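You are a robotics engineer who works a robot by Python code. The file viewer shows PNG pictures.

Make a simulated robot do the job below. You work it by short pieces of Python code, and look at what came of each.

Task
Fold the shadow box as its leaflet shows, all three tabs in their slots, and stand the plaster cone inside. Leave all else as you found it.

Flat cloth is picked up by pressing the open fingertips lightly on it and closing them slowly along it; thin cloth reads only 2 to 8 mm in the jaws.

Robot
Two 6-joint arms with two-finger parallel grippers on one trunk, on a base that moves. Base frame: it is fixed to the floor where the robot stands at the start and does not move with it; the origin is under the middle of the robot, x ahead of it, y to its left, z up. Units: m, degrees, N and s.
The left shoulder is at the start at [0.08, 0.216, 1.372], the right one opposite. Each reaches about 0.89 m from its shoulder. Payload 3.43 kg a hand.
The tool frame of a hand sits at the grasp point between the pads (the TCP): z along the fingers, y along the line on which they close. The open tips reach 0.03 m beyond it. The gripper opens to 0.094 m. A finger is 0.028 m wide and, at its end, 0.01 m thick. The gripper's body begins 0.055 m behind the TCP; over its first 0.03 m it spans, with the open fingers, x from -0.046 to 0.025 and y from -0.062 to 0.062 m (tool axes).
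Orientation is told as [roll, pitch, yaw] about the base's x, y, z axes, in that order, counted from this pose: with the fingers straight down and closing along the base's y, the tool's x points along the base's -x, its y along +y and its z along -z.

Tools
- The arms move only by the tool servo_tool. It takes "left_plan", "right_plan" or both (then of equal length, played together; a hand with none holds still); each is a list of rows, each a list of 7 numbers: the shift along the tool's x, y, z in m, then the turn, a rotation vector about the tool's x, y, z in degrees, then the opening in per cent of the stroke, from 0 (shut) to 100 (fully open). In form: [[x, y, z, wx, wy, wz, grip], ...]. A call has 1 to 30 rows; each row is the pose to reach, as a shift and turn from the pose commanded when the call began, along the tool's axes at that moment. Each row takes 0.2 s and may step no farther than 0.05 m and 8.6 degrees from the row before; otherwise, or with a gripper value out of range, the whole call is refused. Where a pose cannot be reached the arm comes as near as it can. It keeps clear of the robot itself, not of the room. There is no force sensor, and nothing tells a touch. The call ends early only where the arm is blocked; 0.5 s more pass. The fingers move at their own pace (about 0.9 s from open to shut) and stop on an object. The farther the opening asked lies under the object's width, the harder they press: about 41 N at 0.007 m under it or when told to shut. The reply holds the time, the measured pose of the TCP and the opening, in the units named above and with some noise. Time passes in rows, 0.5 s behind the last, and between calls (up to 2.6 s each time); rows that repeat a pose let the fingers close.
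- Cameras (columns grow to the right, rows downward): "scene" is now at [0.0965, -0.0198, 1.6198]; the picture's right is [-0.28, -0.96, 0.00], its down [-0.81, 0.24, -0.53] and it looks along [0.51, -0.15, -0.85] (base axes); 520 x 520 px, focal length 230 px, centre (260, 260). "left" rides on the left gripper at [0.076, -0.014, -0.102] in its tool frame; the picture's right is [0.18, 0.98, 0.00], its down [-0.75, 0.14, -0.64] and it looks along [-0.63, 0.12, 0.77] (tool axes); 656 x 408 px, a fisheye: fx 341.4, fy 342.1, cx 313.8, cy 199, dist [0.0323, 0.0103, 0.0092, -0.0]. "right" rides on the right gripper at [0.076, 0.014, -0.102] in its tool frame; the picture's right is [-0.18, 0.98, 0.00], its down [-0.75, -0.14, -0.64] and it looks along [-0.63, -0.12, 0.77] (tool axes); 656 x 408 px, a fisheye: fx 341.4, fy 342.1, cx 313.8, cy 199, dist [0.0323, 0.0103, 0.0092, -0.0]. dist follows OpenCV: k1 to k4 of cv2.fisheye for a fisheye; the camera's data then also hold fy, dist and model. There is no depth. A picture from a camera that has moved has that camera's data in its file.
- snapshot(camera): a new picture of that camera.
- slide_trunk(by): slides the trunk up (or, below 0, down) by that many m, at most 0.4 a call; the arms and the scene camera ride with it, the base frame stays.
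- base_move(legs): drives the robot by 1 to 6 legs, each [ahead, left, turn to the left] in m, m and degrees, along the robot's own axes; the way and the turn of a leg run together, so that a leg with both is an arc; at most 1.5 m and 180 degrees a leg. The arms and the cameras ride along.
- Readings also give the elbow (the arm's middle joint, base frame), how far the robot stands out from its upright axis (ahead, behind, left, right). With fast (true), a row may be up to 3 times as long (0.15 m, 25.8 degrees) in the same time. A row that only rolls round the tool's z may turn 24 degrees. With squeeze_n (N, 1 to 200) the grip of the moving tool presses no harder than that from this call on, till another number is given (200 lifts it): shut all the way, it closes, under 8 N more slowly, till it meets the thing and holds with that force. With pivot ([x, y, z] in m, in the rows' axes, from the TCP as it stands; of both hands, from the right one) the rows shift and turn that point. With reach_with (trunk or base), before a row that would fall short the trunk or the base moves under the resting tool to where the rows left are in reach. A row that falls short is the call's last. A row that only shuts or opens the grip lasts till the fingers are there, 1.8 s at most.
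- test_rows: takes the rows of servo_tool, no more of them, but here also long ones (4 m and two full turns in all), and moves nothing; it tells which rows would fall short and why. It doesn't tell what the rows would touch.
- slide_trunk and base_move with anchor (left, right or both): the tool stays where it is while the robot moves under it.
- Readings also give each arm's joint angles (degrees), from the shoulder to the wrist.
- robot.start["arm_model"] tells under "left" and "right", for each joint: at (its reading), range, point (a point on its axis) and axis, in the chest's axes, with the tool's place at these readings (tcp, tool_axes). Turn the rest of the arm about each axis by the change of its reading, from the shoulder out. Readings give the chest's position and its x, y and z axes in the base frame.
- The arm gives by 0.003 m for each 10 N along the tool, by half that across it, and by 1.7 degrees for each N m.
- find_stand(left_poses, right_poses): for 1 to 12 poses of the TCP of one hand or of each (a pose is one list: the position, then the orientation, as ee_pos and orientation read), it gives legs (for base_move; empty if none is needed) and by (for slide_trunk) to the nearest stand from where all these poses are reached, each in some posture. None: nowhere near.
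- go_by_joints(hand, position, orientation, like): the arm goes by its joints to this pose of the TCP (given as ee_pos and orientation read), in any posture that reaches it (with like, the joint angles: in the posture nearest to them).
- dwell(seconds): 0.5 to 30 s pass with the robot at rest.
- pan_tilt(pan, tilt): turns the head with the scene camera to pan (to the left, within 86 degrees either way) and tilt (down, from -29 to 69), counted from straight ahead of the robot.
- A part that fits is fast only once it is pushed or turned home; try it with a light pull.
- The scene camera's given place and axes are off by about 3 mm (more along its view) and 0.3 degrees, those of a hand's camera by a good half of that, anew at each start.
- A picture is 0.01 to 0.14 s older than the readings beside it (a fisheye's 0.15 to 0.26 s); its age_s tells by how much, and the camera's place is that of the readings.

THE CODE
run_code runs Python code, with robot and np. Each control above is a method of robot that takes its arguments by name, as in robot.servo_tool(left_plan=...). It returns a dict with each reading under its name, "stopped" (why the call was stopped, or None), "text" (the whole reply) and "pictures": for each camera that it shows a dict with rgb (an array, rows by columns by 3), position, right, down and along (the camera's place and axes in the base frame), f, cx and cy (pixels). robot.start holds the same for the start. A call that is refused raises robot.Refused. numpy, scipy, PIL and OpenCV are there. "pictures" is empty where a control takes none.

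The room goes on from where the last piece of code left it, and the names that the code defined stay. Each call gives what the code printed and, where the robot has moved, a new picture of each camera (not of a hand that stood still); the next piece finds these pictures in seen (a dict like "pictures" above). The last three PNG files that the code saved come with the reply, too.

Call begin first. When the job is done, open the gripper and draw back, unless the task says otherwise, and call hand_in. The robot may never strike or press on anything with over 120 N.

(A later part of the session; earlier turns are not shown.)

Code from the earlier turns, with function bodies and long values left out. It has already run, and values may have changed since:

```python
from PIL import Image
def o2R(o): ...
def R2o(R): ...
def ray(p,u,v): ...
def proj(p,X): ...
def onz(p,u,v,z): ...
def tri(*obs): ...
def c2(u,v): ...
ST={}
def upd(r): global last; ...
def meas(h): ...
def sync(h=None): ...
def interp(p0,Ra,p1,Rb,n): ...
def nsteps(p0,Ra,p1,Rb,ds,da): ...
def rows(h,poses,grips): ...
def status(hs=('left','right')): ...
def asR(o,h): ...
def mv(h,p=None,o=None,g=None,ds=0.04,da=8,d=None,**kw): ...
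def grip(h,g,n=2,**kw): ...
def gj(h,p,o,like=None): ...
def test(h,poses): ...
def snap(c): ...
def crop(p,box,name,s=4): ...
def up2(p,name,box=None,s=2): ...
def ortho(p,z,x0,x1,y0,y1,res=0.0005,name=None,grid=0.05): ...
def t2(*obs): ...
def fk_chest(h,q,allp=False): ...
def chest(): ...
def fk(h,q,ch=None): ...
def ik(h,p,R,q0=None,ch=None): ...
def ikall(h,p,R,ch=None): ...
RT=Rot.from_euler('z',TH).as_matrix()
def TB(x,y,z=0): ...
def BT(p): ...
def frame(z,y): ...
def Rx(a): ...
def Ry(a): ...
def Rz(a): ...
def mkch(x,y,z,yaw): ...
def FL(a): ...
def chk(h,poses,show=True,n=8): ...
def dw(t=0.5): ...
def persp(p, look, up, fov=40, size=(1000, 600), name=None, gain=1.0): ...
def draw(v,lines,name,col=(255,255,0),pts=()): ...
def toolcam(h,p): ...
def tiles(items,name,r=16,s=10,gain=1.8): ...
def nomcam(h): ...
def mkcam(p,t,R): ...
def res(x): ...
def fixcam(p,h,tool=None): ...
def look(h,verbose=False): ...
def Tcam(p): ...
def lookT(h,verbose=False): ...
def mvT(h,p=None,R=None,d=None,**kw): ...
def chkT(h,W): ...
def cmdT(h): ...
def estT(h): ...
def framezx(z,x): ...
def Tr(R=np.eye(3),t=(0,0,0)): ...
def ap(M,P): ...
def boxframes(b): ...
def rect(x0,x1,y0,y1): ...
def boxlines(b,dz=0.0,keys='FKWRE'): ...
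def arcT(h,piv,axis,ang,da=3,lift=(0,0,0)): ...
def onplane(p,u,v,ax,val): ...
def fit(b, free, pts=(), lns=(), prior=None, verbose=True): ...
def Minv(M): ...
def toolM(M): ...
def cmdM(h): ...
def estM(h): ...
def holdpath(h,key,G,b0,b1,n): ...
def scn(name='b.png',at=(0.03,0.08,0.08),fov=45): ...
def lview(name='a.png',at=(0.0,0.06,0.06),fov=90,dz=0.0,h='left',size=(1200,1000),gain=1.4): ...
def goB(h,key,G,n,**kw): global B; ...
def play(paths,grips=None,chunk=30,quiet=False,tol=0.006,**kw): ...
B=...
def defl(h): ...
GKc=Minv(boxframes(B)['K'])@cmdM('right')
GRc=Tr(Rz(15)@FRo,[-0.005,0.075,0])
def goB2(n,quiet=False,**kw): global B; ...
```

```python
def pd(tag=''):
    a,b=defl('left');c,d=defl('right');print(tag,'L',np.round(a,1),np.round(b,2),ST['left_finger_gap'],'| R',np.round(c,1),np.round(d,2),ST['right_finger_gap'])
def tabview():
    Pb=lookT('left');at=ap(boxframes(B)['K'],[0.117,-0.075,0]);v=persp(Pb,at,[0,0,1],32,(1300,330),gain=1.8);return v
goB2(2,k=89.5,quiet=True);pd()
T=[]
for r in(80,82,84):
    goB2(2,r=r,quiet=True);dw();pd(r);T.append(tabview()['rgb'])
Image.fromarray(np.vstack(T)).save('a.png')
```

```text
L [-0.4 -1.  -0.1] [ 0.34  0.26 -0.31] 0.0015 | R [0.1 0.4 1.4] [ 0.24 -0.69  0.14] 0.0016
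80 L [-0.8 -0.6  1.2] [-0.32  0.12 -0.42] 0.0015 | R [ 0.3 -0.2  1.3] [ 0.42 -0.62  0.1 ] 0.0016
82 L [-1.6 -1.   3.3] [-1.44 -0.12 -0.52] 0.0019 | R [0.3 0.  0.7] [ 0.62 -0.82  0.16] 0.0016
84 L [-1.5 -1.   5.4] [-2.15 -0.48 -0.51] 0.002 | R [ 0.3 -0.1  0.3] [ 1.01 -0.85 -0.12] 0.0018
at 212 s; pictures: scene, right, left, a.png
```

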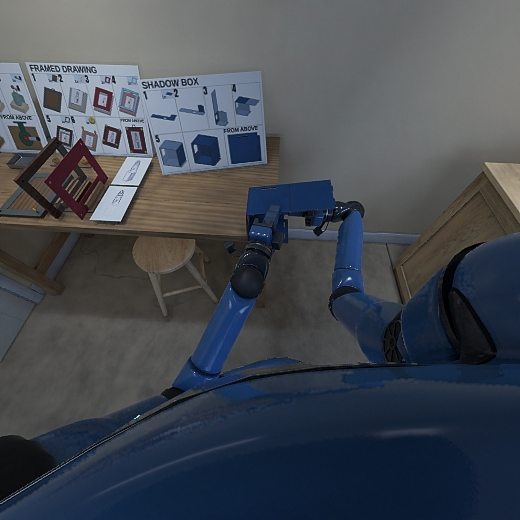

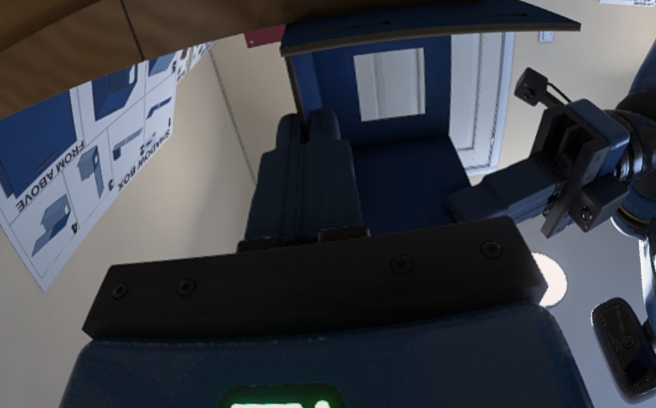

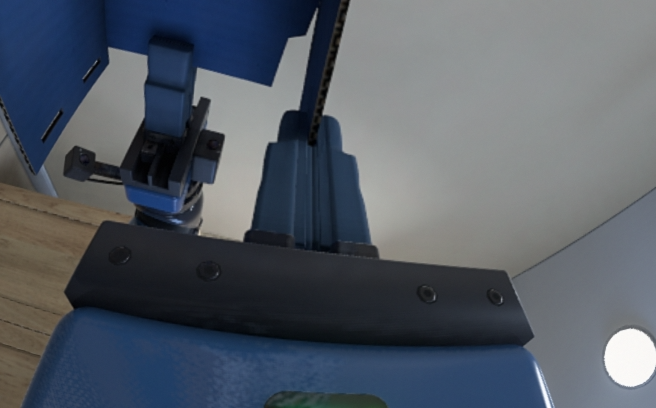

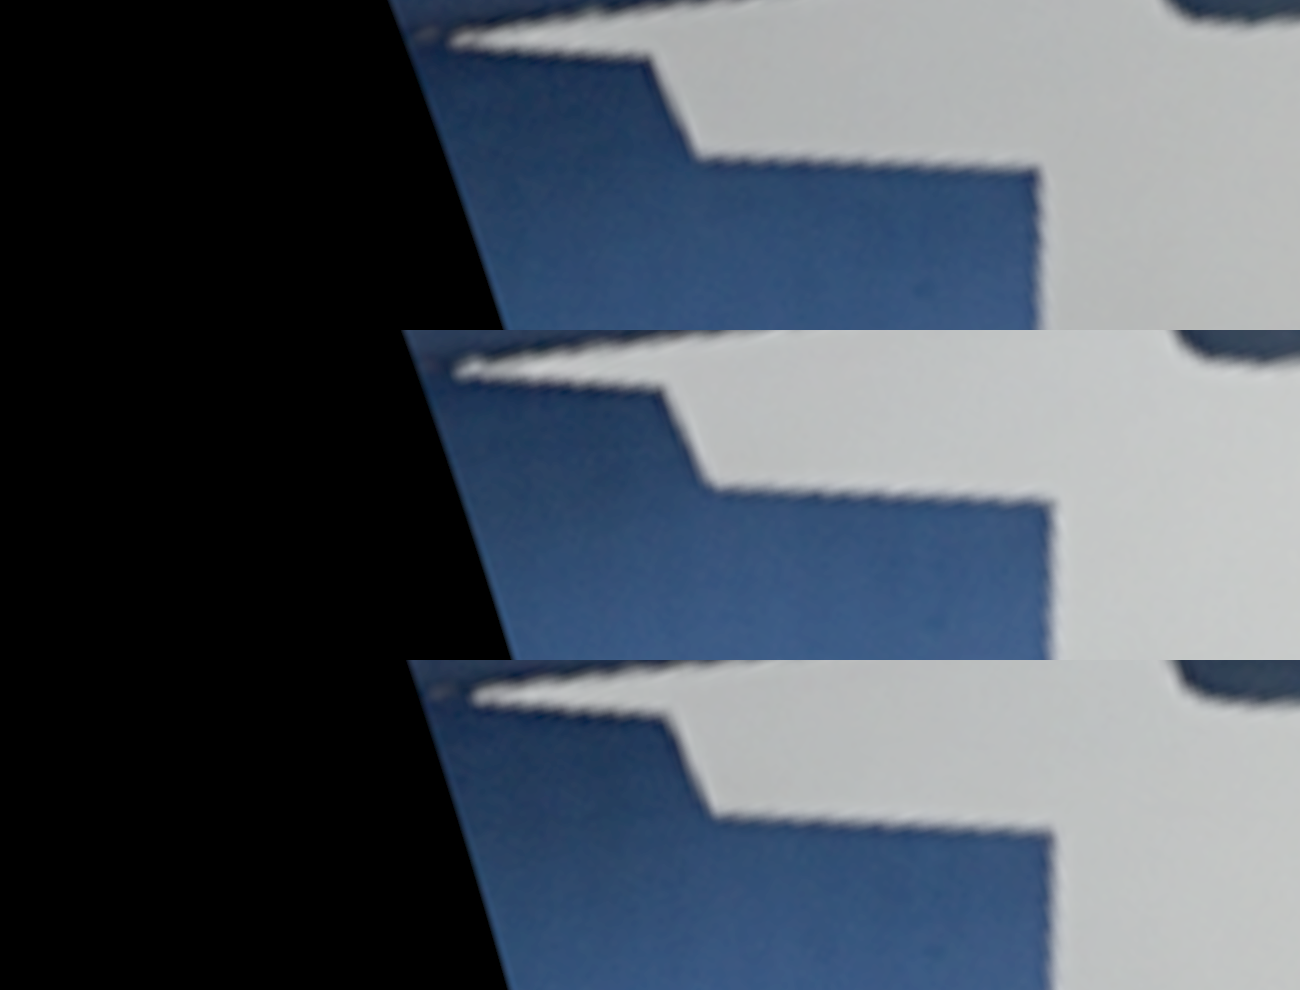

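```python
goB2(4,r=77,quiet=True);dw();pd()
from scipy.ndimage import map_coordinates, gaussian_filter
def edgefit(v,a,b,w=8,sign=0,n=40,ch=None):
    im=v['rgb'].astype(float);g=im.mean(2) if ch is None else im@np.array(ch,float)
    g=gaussian_filter(g,1.0);a=np.array(a,float);b=np.array(b,float);t=(b-a)/np.linalg.norm(b-a);nn=np.array([-t[1],t[0]]);s=np.arange(-w,w+.01,0.25);P=[]
    for c in np.linspace(a,b,n):
        q=c+s[:,None]*nn;pr=map_coordinates(g,[q[:,1]-0.5,q[:,0]-0.5],order=1);d=np.gradient(pr);d=np.abs(d) if sign==0 else d*sign
        d=np.clip(d-0.5*d.max(),0,None);P.append(c+nn*(d@s)/max(d.sum(),1e-9))
    P=np.array(P);m=P.mean(0);u=np.linalg.svd(P-m)[2][0];u*=np.sign(u@t)
    return m,float(np.degrees(np.arctan2(u[1],u[0]))),float(np.std((P-m)@np.array([-u[1],u[0]])))
def axview(name=None):
    P=lookT('right');Rt=RT.T@P['tool'][1];z=Rt[:,2];up=-Rt[:,0]
    v=persp(P,P['position']+z,up,100,(2000,2000),gain=1.8)
    v['rgb']=np.ascontiguousarray(v['rgb'][300:1000,100:1400]);v['cx']-=100;v['cy']-=300
    if name: Image.fromarray(v['rgb']).save(name)
    return v
va=axview('a.png')
```

```text
L [-0.6 -0.8 -0.4] [ 0.58  0.36 -0.37] 0.0016 | R [-0.  -0.3  1.8] [ 0.   -0.48  0.02] 0.0017
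at 214 s; pictures: scene, right, left, a.png
```

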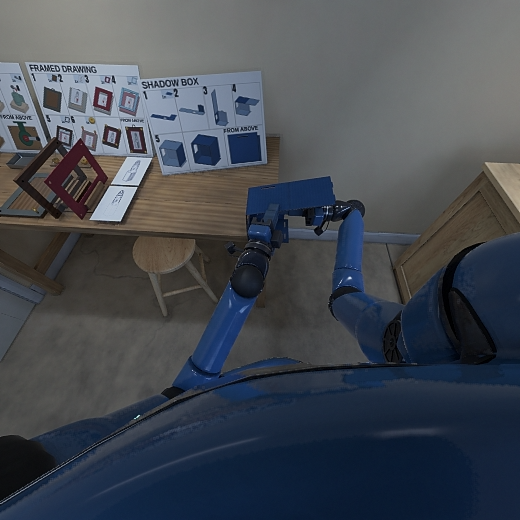

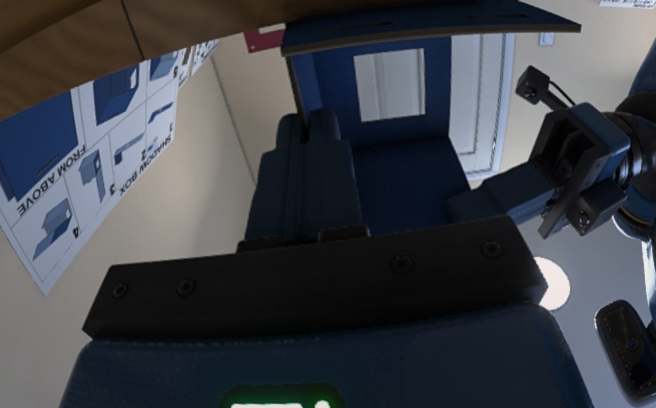

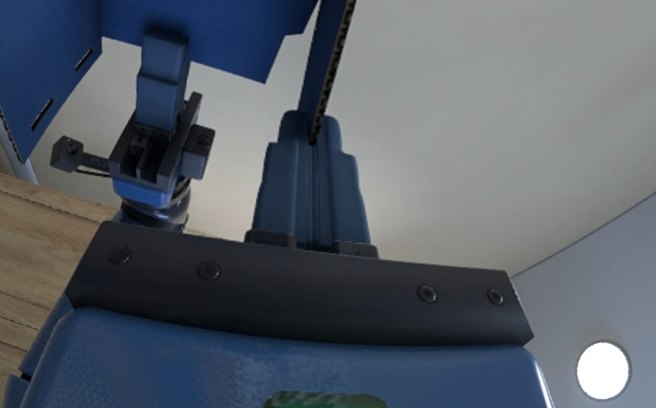

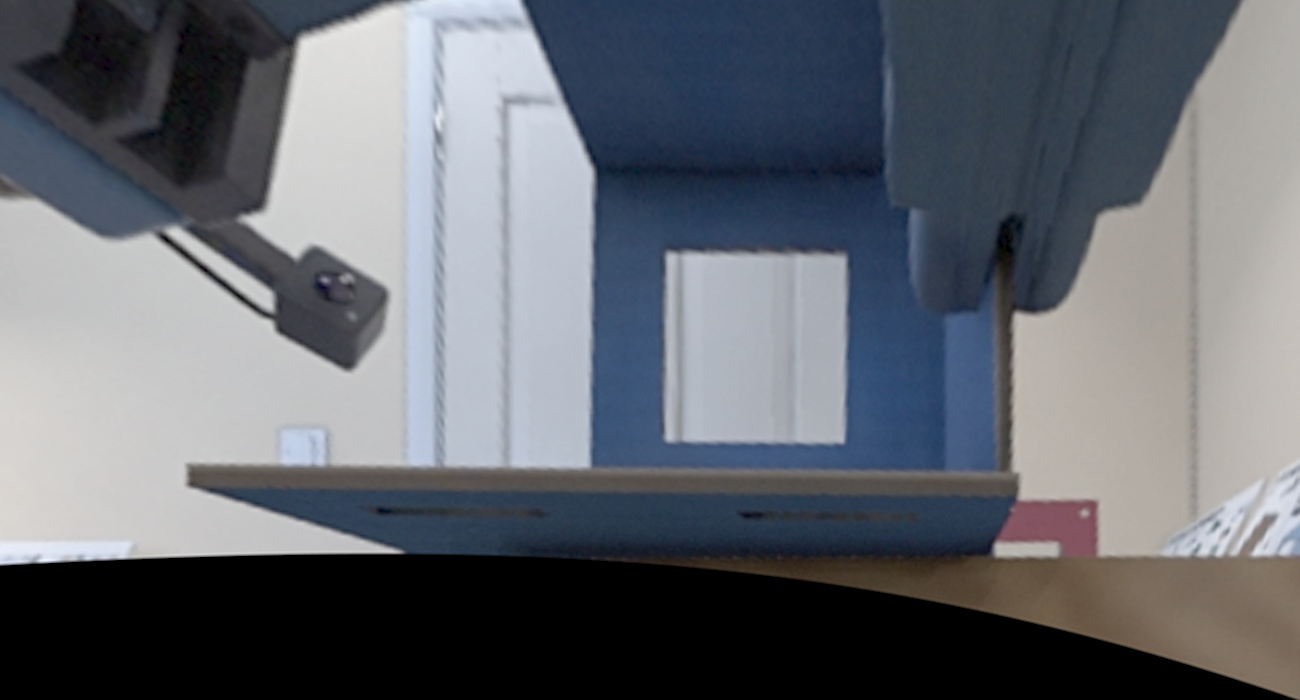

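```python
def angs(va):
    for n,a,b,kw in[('lip top',(200,464),(580,468),{}),('lip bot',(220,488),(990,497),dict(ch=(1,0,-1))),('wall front',(595,185),(591,455),{}),('win front',(666,262),(664,432),{}),('win back',(848,262),(846,432),{}),
                 ('win bot',(690,442),(835,443),{}),('flap R back',(1014,320),(1013,465),{}),('flap R front',(996,300),(996,465),dict(ch=(1,0,-1))),('table',(1110,557),(1290,557),{})]:
        m,an,sd=edgefit(va,a,b,**kw);print(n,np.round(m,1),round((an+45)%90-45,2),round(sd,2))
angs(va)
print('tool k',np.degrees(np.arctan2(-estT('right')[1][2,0],-estT('right')[1][0,0])))
```

```text
lip top [390.  466.7] 0.66 0.39
lip bot [605.  492.6] 0.65 0.39
wall front [592.2 320. ] 0.74 0.44
win front [665.2 347. ] 0.48 0.41
win back [846.5 347. ] 0.63 0.43
win bot [762.5 443.1] 0.62 0.36
flap R back [1012.2  392.5] 0.36 0.42
flap R front [994.6 382.5] -0.85 0.3
table [1200.   555.9] -0.41 0.88
tool k 89.97789651349797
at 214 s; pictures: none, as the robot has not moved
```

```python
def lipang():
    va=axview('c.png');a=[edgefit(va,*e,w=14)[1] for e in[((210,464),(570,468)),((595,195),(591,450))]]+[edgefit(va,(1014,320),(1013,460))[1]]
    return [round((x+45)%90-45,2) for x in a]
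goB2(2,k=88.7,quiet=True);dw();pd();print(lipang())
T=[]
for r in(80,82):
    goB2(2,r=r,quiet=True);dw();pd(r);print(lipang());T.append(tabview()['rgb'])
Image.fromarray(np.vstack(T)).save('a.png')
```

```text
L [-0.6 -0.9 -0.4] [ 0.61  0.42 -0.4 ] 0.0016 | R [-0.3 -0.4  1.9] [ 0.01 -0.58 -0.08] 0.0017
[-0.02, 0.02, 0.3]
80 L [-0.2 -0.9 -0.2] [ 0.44  0.49 -0.47] 0.0016 | R [-0.3 -0.5  1.8] [ 0.02 -0.48 -0.18] 0.0017
[-0.02, 0.03, 0.38]
82 L [-0.8 -1.7  0.8] [ 0.29  0.51 -0.25] 0.0016 | R [ 0.1 -0.2  1.8] [ 0.02 -0.52  0.02] 0.0017
[-0.01, 0.03, 0.44]
at 217 s; pictures: scene, right, left, c.png, a.png
```

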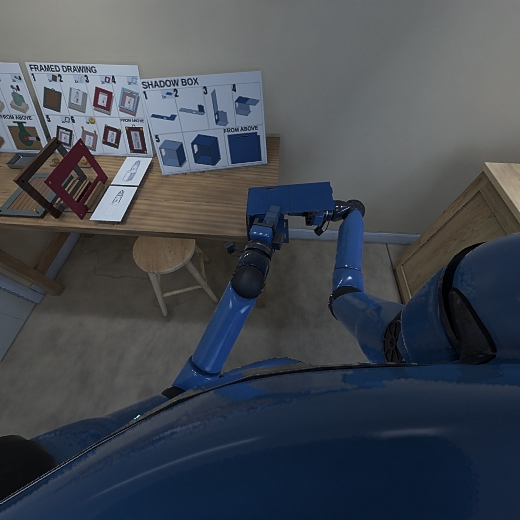

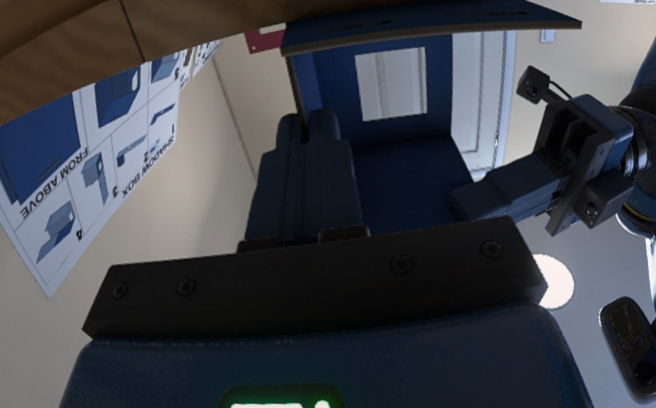

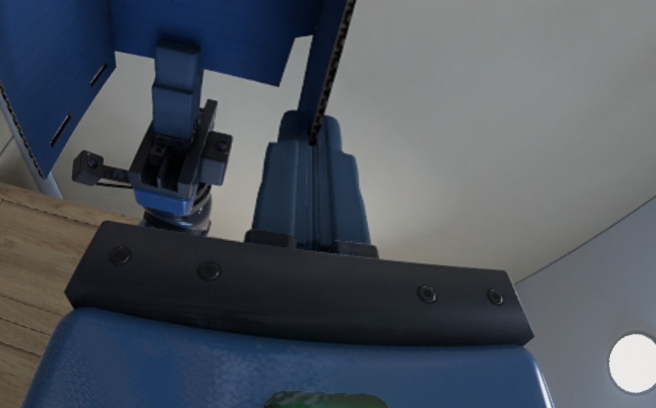

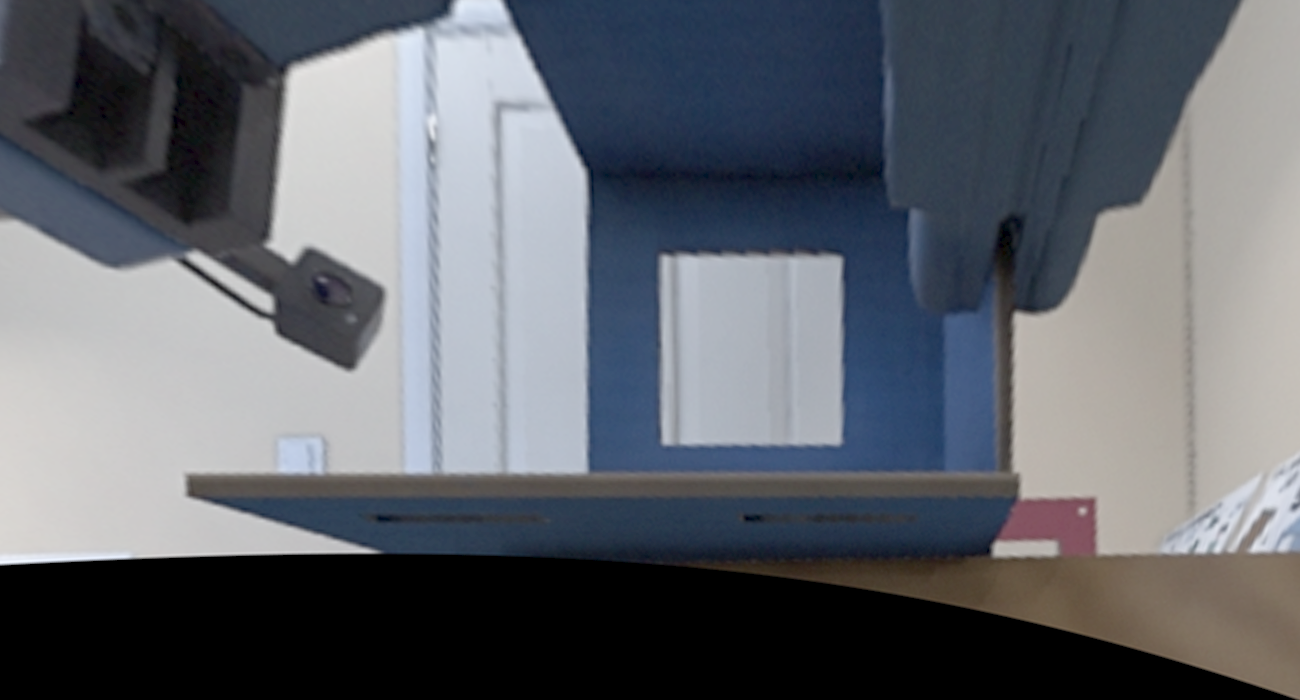

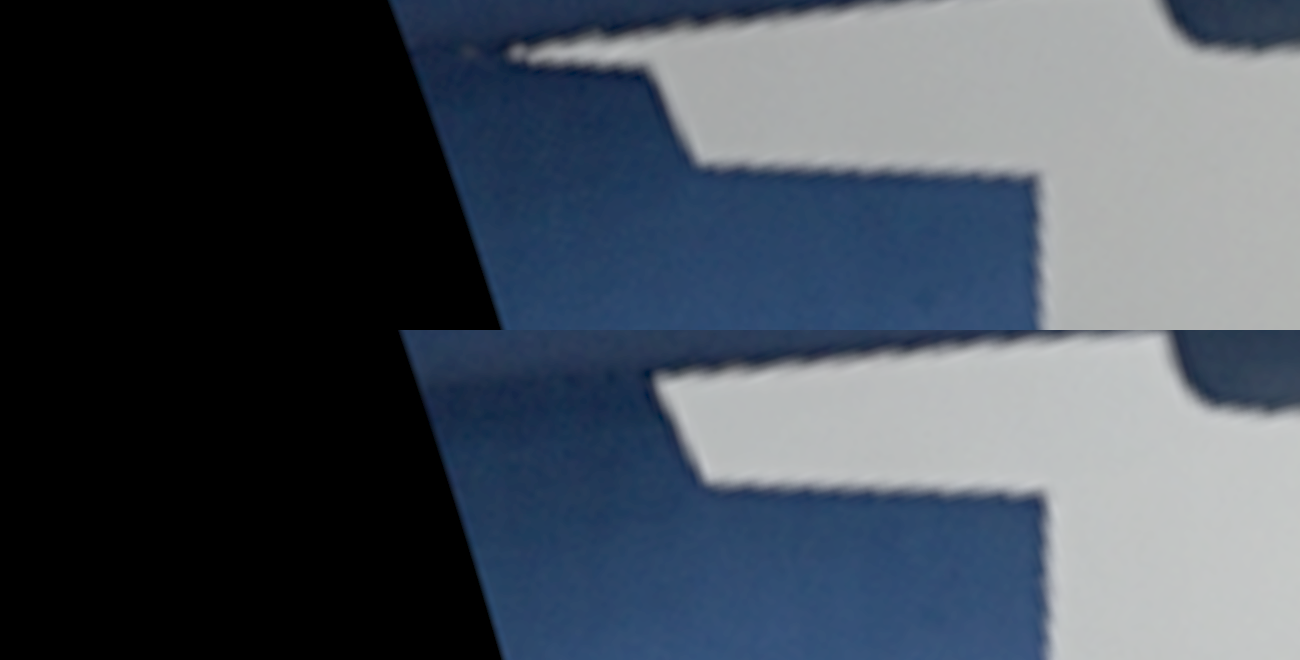

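```python
T=[]
for r in(84.5,86.5,88,89):
    goB2(2,r=r,quiet=True);dw();pd(r);T.append(tabview()['rgb'][:250])
    if abs(defl('left')[1][0]-0.4)>0.7: break
Image.fromarray(np.vstack(T)).save('a.png');vs=scn(at=(0.05,0.02,0.12),fov=25)
```

```text
84.5 L [-0.7 -1.7  0.1] [ 0.17  0.12 -0.21] 0.0017 | R [ 0.1 -0.3  1.9] [ 0.01 -0.68  0.07] 0.0017
86.5 L [-0.8 -0.9  0.2] [ 0.28  0.24 -0.26] 0.0017 | R [ 0.1 -0.2  1.9] [-0.   -0.58  0.07] 0.0017
88 L [-0.8 -1.1  0.6] [ 0.07  0.28 -0.4 ] 0.0017 | R [ 0.  -0.2  1.9] [ 0.02 -0.63 -0.03] 0.0017
89 L [-0.6 -0.4  0.3] [ 0.42  0.23 -0.25] 0.0017 | R [ 0.  -0.2  1.9] [-0.01 -0.58  0.02] 0.0017
at 222 s; pictures: scene, right, left, a.png, b.png
```

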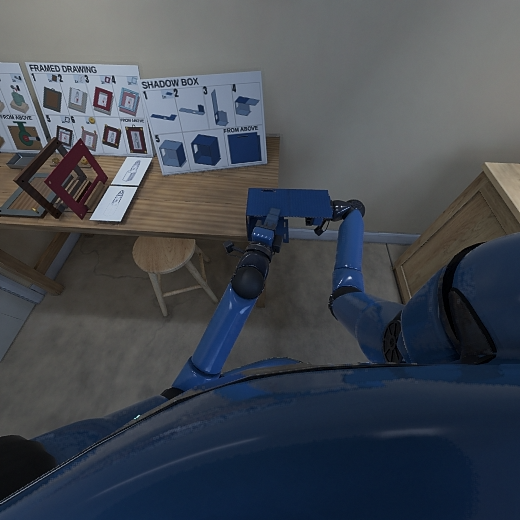

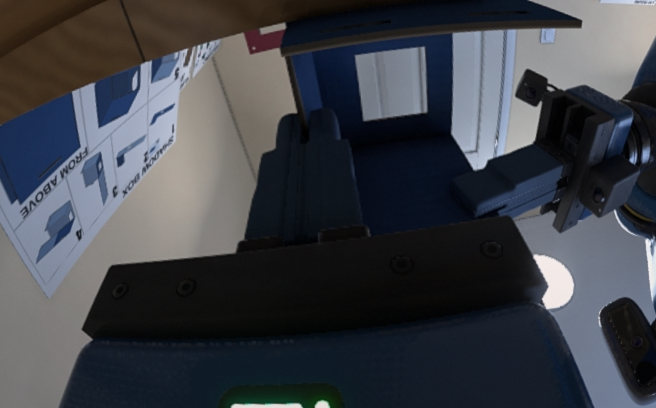

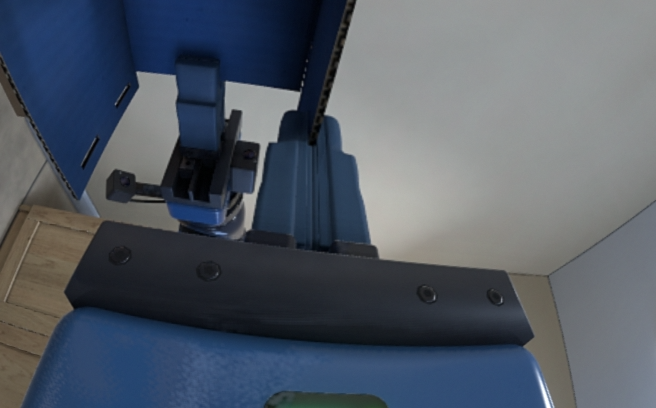

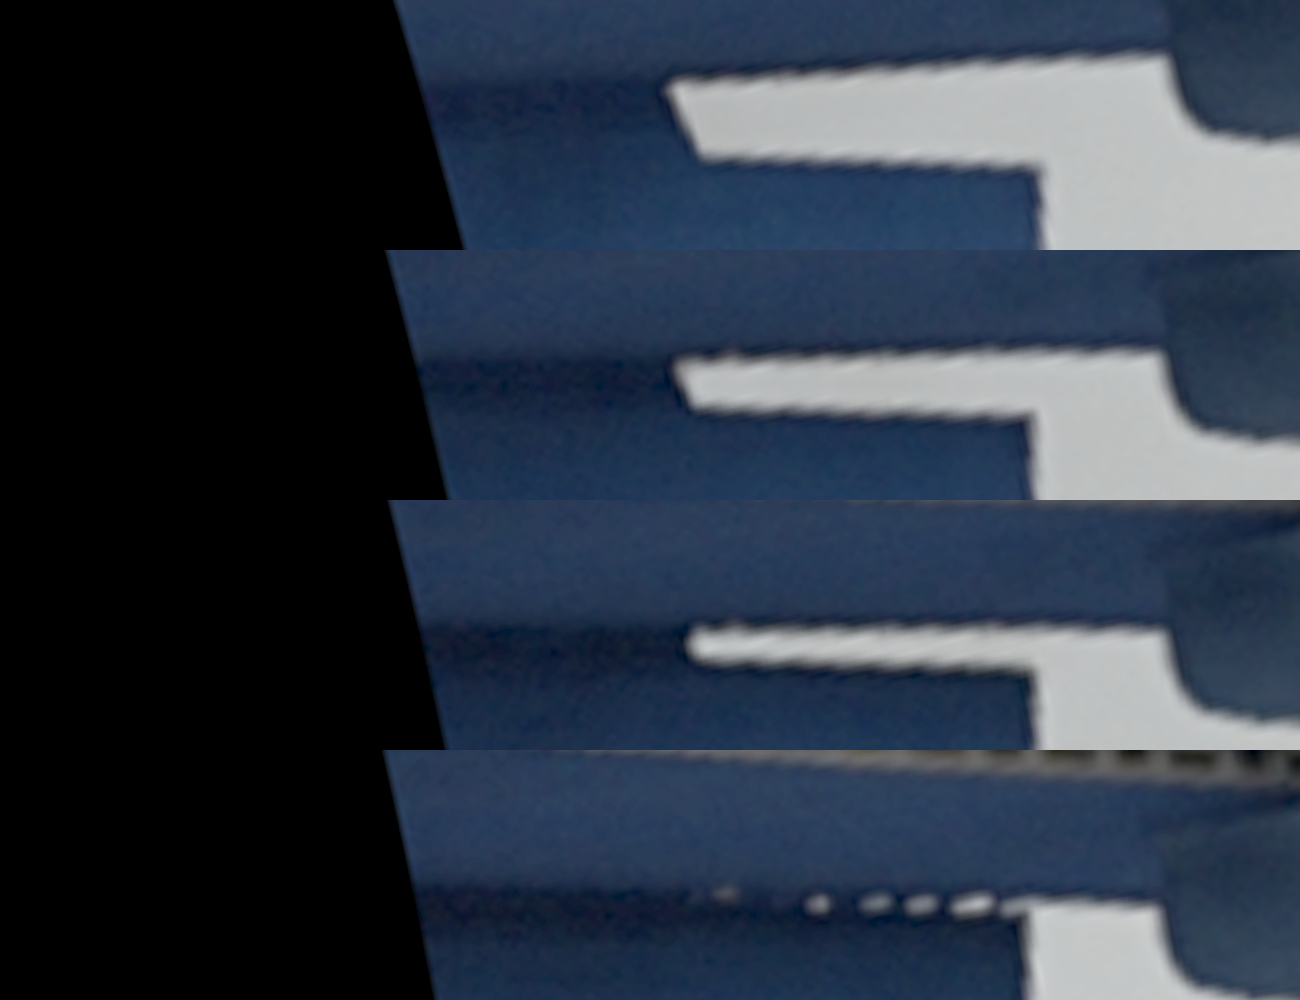

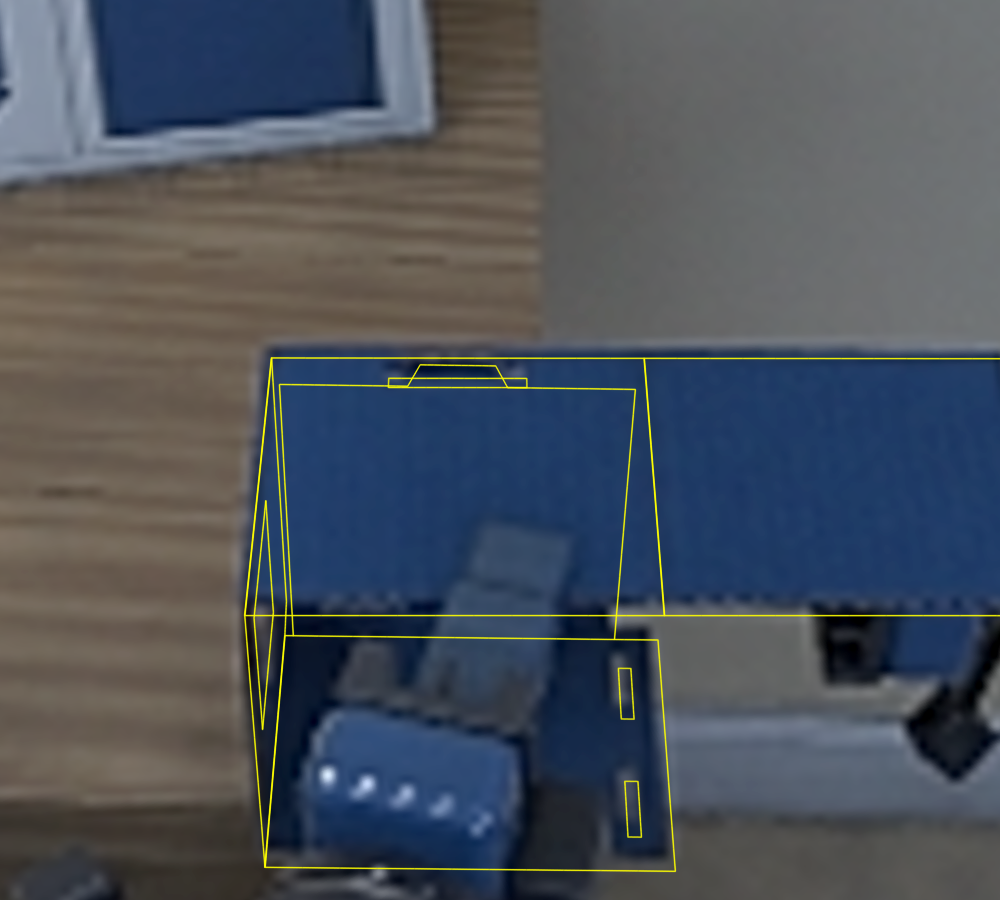

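```python
def Rpush(p,yaw=0): # pointing +y', pitched down by p, camera below; yaw<0 turns it toward +x'
    return Rz(yaw)@Rx(-p)@framezx([0,1,0],[0,0,-1])
TIP=np.array([[sx*0.013,sy*0.008,0.0297] for sx in(-1,1) for sy in(-1,1)])
def pushpose(b,R,s=0.085,x=0.05,gap=0.0):
    M=boxframes(b)['E'];n=M[:3,2]   # inward normal of end wall
    c=ap(M,[x,s,-0.0015])           # aim of the tip's centre on the outer face
    sup=((TIP-[0,0,0.0297])@R.T@n).max()
    return c-n*(sup+gap)-R[:,2]*0.0297,R
Bp=dict(B,r=87.5)
for yaw in(0,-20,-35):
    print(yaw)
    W=[([0.077,-0.07,0.05],Rpush(0)),([0.03,-0.12,0.05],Rpush(0,yaw)),([0.0,-0.21,0.06],Rpush(10,yaw-15)),([0.0,-0.22,0.19],Rpush(40,yaw-15))]+[pushpose(dict(Bp,e=e),Rpush(p,yaw)) for e,p in((0,45),(45,42),(90,38))]
    chkT('right',W)
```

```text
0
[  33   24   76   92 -103  -81] margin 12 min|j6| 100 res 0.0
[  40   18   83   94 -110  -77] margin 5 min|j6| 104 res 0.0
[  54   14   98   88 -112  -70] margin 3 min|j6| 110 res 0.0
[  50   33  116   78 -131  -41] margin -16 min|j6| 113 res 0.0
[  35   34  110   68 -133  -51] margin -18 min|j6| 131 res 0.0
[  33   25  107   63 -126  -62] margin -17 min|j6| 126 res 0.0
[  28   21  106   61 -117  -63] margin -10 min|j6| 117 res 0.0
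right hand would fall short: row 4, 5, 6, 7 (row 4: joint 5 at its end (1 is at the shoulder); short by 0.093 m and 21.0 degrees; the last pose is in reach with the trunk moved by 0.05 m; with reach_with the robot looks for a place from which the rows are in reach)
-20
[  33   24   76   92 -103  -81] margin 12 min|j6| 100 res 0.0
[ 42   7  99  91 -93 -74] margin 13 min|j6| 93 res 0.0
[ 56   4 112  82 -96 -65] margin 19 min|j6| 93 res 0.0
[  50   28  127   67 -124  -31] margin -9 min|j6| 98 res 0.0
[  35   28  122   61 -126  -38] margin -11 min|j6| 124 res 0.0
[  34   18  120   56 -117  -48] margin -10 min|j6| 117 res 0.0
[  28   12  119   54 -107  -51] margin 0 min|j6| 107 res 0.0
right hand would fall short: row 4, 5, 6 (row 4: joint 5 at its end (1 is at the shoulder); short by 0.032 m and 7.0 degrees; another posture of the arm reaches the last pose; with reach_with the robot looks for a place from which the rows are in reach)
-35
[  33   24   76   92 -103  -81] margin 12 min|j6| 100 res 0.0
[ 41  -1 108  86 -77 -72] margin 15 min|j6| 77 res 0.0
[ 55  -4 120  74 -82 -61] margin 27 min|j6| 78 res 0.0
[  49   24  135   56 -120  -23] margin -5 min|j6| 85 res 0.0
[  34   24  130   51 -122  -28] margin -7 min|j6| 121 res 0.0
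[  32   13  128   47 -110  -38] margin -6 min|j6| 110 res 0.0
[ 25   6 127  44 -98 -40] margin 6 min|j6| 98 res 0.0
right hand would fall short: row 4, 5, 6 (row 4: joint 5 at its end (1 is at the shoulder); short by 0.014 m and 3.0 degrees; another posture of the arm reaches the last pose; with reach_with the robot looks for a place from which the rows are in reach)
at 222 s; pictures: scene
```

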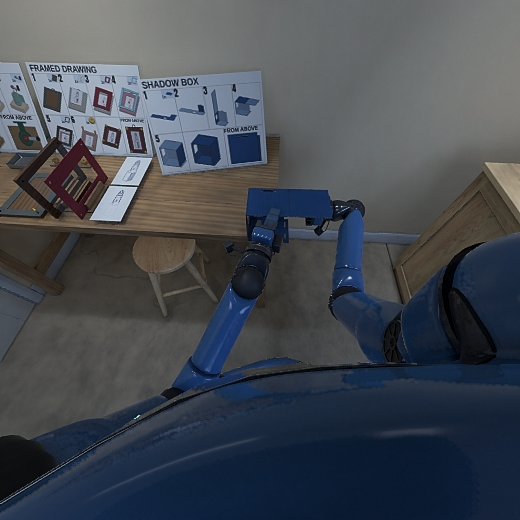

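```python
W=[([0.077,-0.068,0.051],Rpush(0)),([0.04,-0.12,0.05],Rpush(0,-15)),([0.0,-0.215,0.06],Rpush(10,-30)),([0.0,-0.215,0.17],Rpush(18,-30)),([0.012,-0.135,0.17],Rpush(18,-30))]+[pushpose(dict(Bp,e=e),Rpush(p,-30)) for e,p in((0,18),(45,25),(90,30))]
chkT('right',W);print([np.round(p,3) for p,R in W])
```

```text
[  33   24   76   92 -103  -80] margin 12 min|j6| 100 res 0.0
[ 41  12  93  92 -97 -75] margin 13 min|j6| 97 res 0.0
[  56    7  108   84 -100  -67] margin 15 min|j6| 97 res 0.0
[  55   18  121   82 -107  -43] margin 8 min|j6| 101 res 0.0
[  44   14  127   74 -100  -40] margin 9 min|j6| 100 res 0.0
[ 44  12 125  73 -99 -43] margin 15 min|j6| 99 res 0.0
[ 40   8 123  65 -99 -49] margin 16 min|j6| 99 res 0.0
[ 29   4 123  55 -94 -48] margin 17 min|j6| 94 res 0.0
every row is in reach
[array([ 0.077, -0.068,  0.051]), array([ 0.04, -0.12,  0.05]), array([ 0.   , -0.215,  0.06 ]), array([ 0.   , -0.215,  0.17 ]), array([ 0.012, -0.135,  0.17 ]), array([ 0.014, -0.135,  0.154]), array([ 0.015, -0.119,  0.09 ]), array([ 0.015, -0.063,  0.058])]
at 222 s; pictures: scene
```

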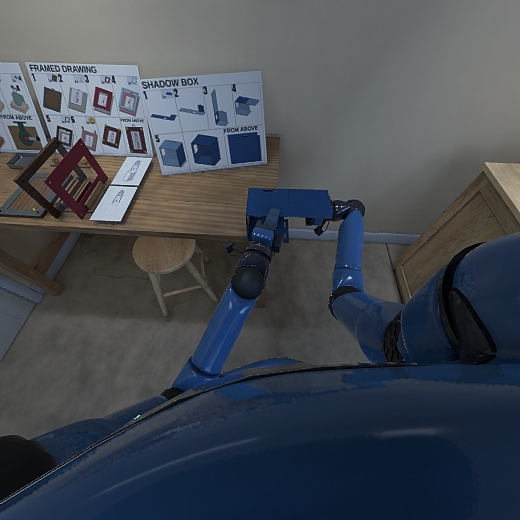

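```python
grip('right',10,quiet=True);grip('right',25);dw();pd('released')
va=axview('c.png')
mvT('right',d=[0,-0.032,0],ds=0.008,quiet=True)
mvT('right',*W[1],ds=0.02,quiet=True);mvT('right',*W[2],g=0,quiet=True);dw();pd()
vr=lview('b.png',at=(0.04,0.0,0.06),h='right',fov=60)
mvT('right',*W[3],quiet=True);mvT('right',*W[4],ds=0.02);dw()
vb=lview(at=(0.05,-0.01,0.06),fov=65)
```

```text
right [ 0.5204 -0.3635  0.801 ] [87.6, -88.7, -16.7] gap 0.0235 err mm [-0.5  0.4  1.2] deg [-0.1  0.   0.1] q [29.1, 23.1, 0.0, 76.6, 91.6, -99.8, -78.9]
released L [ 1.2 -0.6 -0.6] [ 0.17 -0.01  0.13] 0.0017 | R [-0.2 -0.2  1.2] [-0.07 -0.01  0.06] 0.0235
 L [ 1.2 -0.6 -0.6] [ 0.17 -0.01  0.18] 0.0017 | R [-2.3 -1.4  1.6] [ 0.2  -0.26  0.01] 0.0
right vs cmd mm: cam [-2.6 -1.3  0.6] ee [-2.9 -0.   1.6] fk [-2.3 -1.   1.6]
right [ 0.4242 -0.4329  0.9212] [0.5, -72.3, 39.9] gap 0.0 err mm [-0.   1.4  1.2] deg [ 0.3 -0.1 -0.1] q [43.7, 13.9, 0.0, 127.0, 74.1, -99.9, -39.4]
left vs cmd mm: cam [ 1.7  0.6 -1.5] ee [ 1.1 -0.4 -1.3] fk [ 0.7 -1.5  0.2]
at 232 s; pictures: scene, right, c.png, b.png, a.png
```

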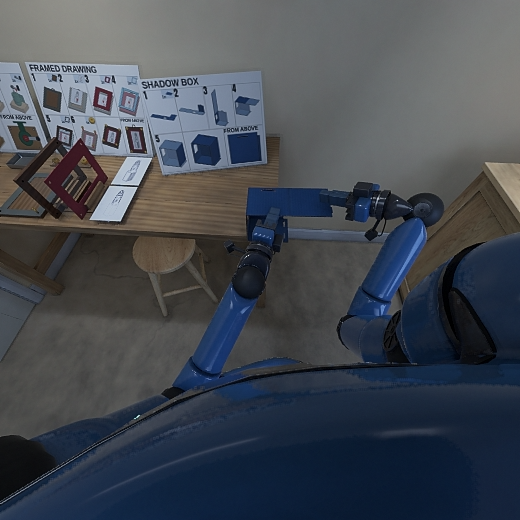

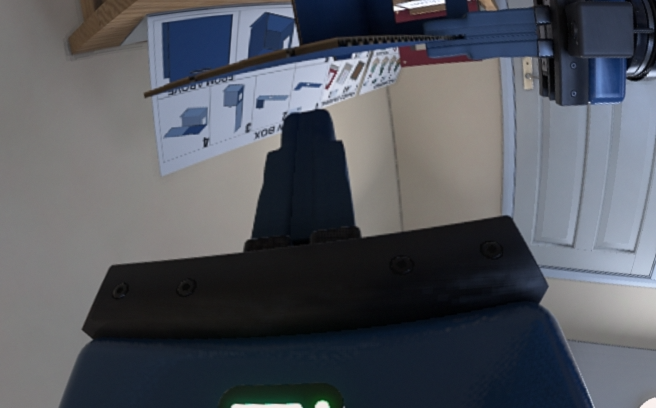

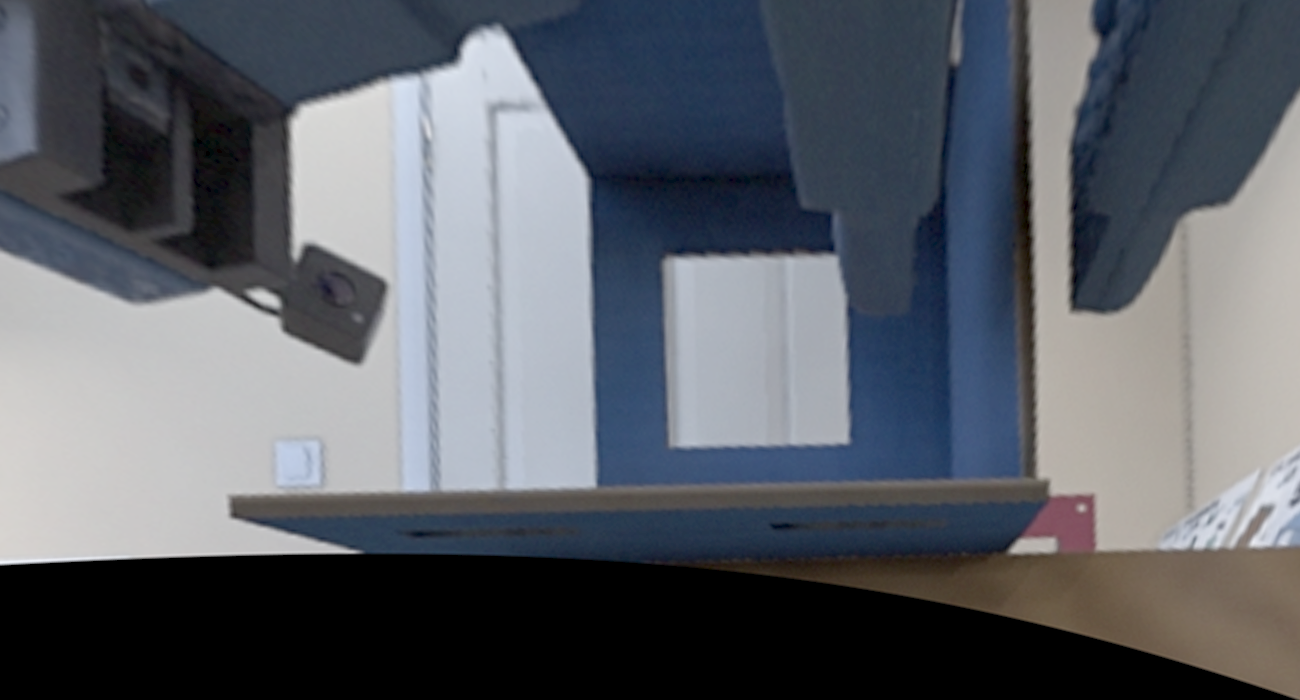

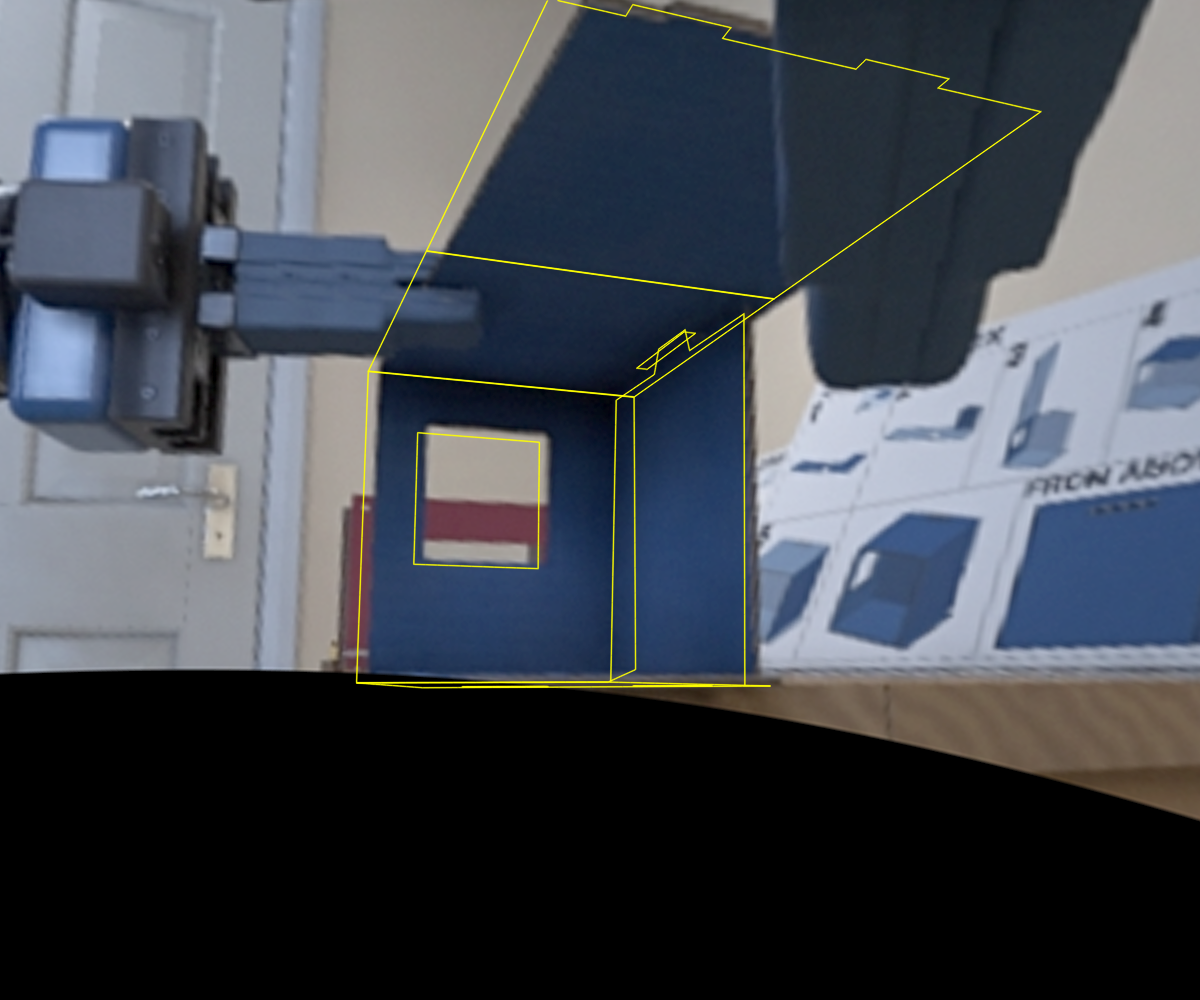

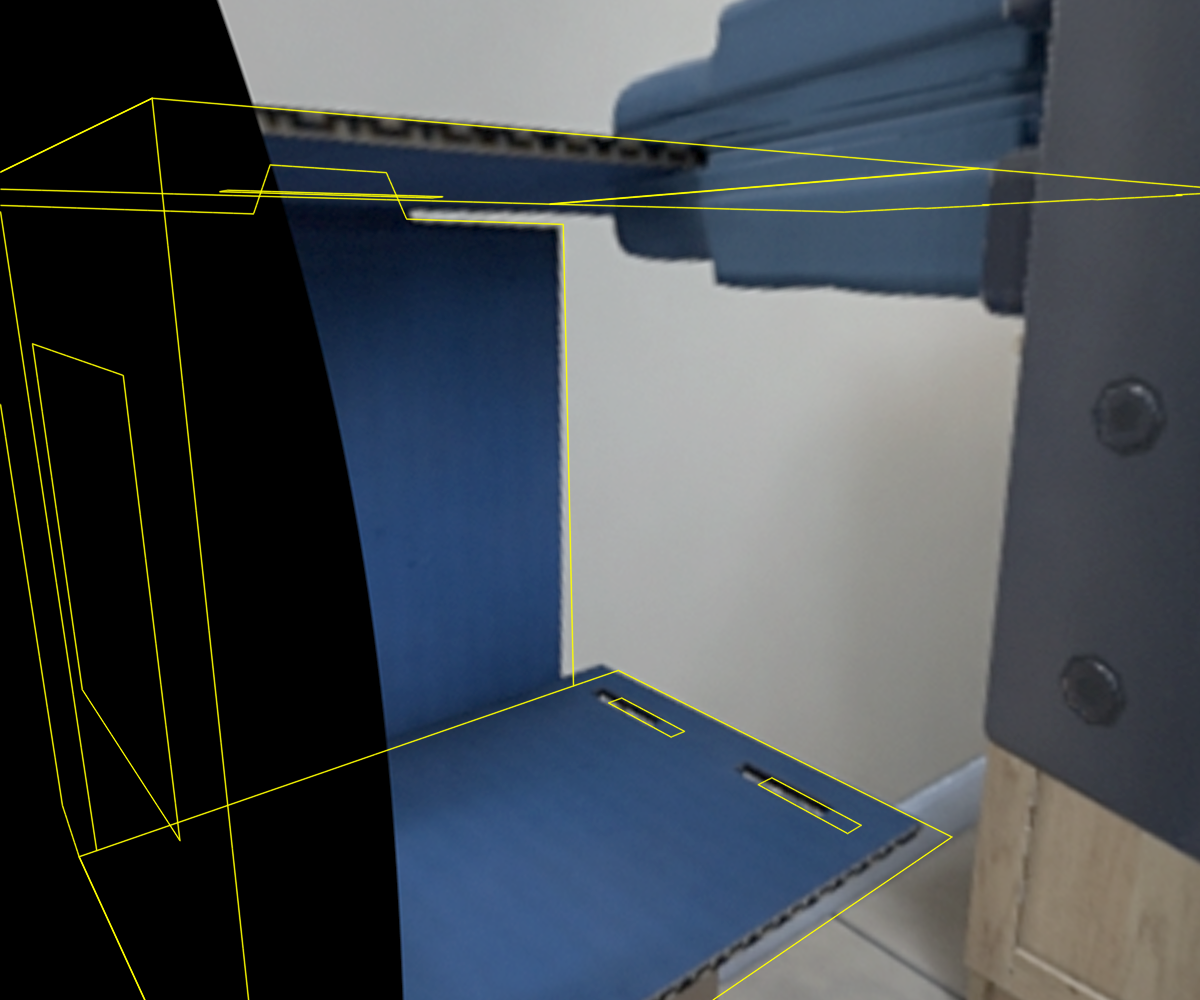

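```python
Bf=fit(dict(B,roll=0,pitch=0,k=90),['x','y','z','yaw','roll','pitch','w','r'],
 pts=[(vb,'K',(0.117,-0.117,0.0015),(559,225)),(vb,'F',(0.0985,-0.117,0.0015),(562,678)),(vb,'F',(0.1,-0.1325,0.0015),(603,665)),(vb,'F',(0,-0.1325,0.0015),(920,826)),
      (vr,'F',(0.1,-0.1325,0),(778,683))],
 lns=[(vb,'F',(0,0,0),(0,-0.1,0),(720,964)),(vb,'R',(0,0,0),(0,0.1,0),(270,119)),(vb,'R',(0,0,0),(0,0.1,0),(600,150)),(vb,'R',(0.112,0,0.0015),(0.112,0.1,0.0015),(590,214)),
      (vr,'W',(0,0,0),(0,0.1,0),(381,385)),(vr,'W',(0,0,0),(0,0.1,0),(372,660)),(vr,'K',(0,-0.117,0),(0.1,-0.117,0),(751,330)),(vr,'K',(0,-0.117,0),(0.1,-0.117,0),(755,660)),(vr,'R',(0,0,0),(0,0.1,0),(520,126))])
draw(vb,boxlines(Bf,0.0015),'a.png');draw(vr,boxlines(Bf,0.0015),'b.png')
print(np.round(Minv(boxframes(Bf)['R'])@estM('left'),4))
```

```text
{'x': -0.0175, 'y': 0.0952, 'z': 0.0021, 'yaw': 0.1515, 'k': 90, 'w': 92.6573, 'r': 86.4412, 'e': 0, 'roll': 0.3896, 'pitch': -0.2658} res [ 0.   0.  -0.   0.2  0.3 -0.1  0.3  0.1  0.3 -0.4 -0.2  0.   0.5 -0.3 -0.6 -0.2  0.  -0.2  0.3  0.1 -0.1 -0.5  0.2 -0.6]
[[ 0.2531  0.0044  0.9674 -0.0084]
 [-0.9674 -0.0056  0.2531  0.0713]
 [ 0.0065 -1.      0.0028 -0.0002]
 [ 0.      0.      0.      1.    ]]
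at 232 s; pictures: a.png, b.png
```

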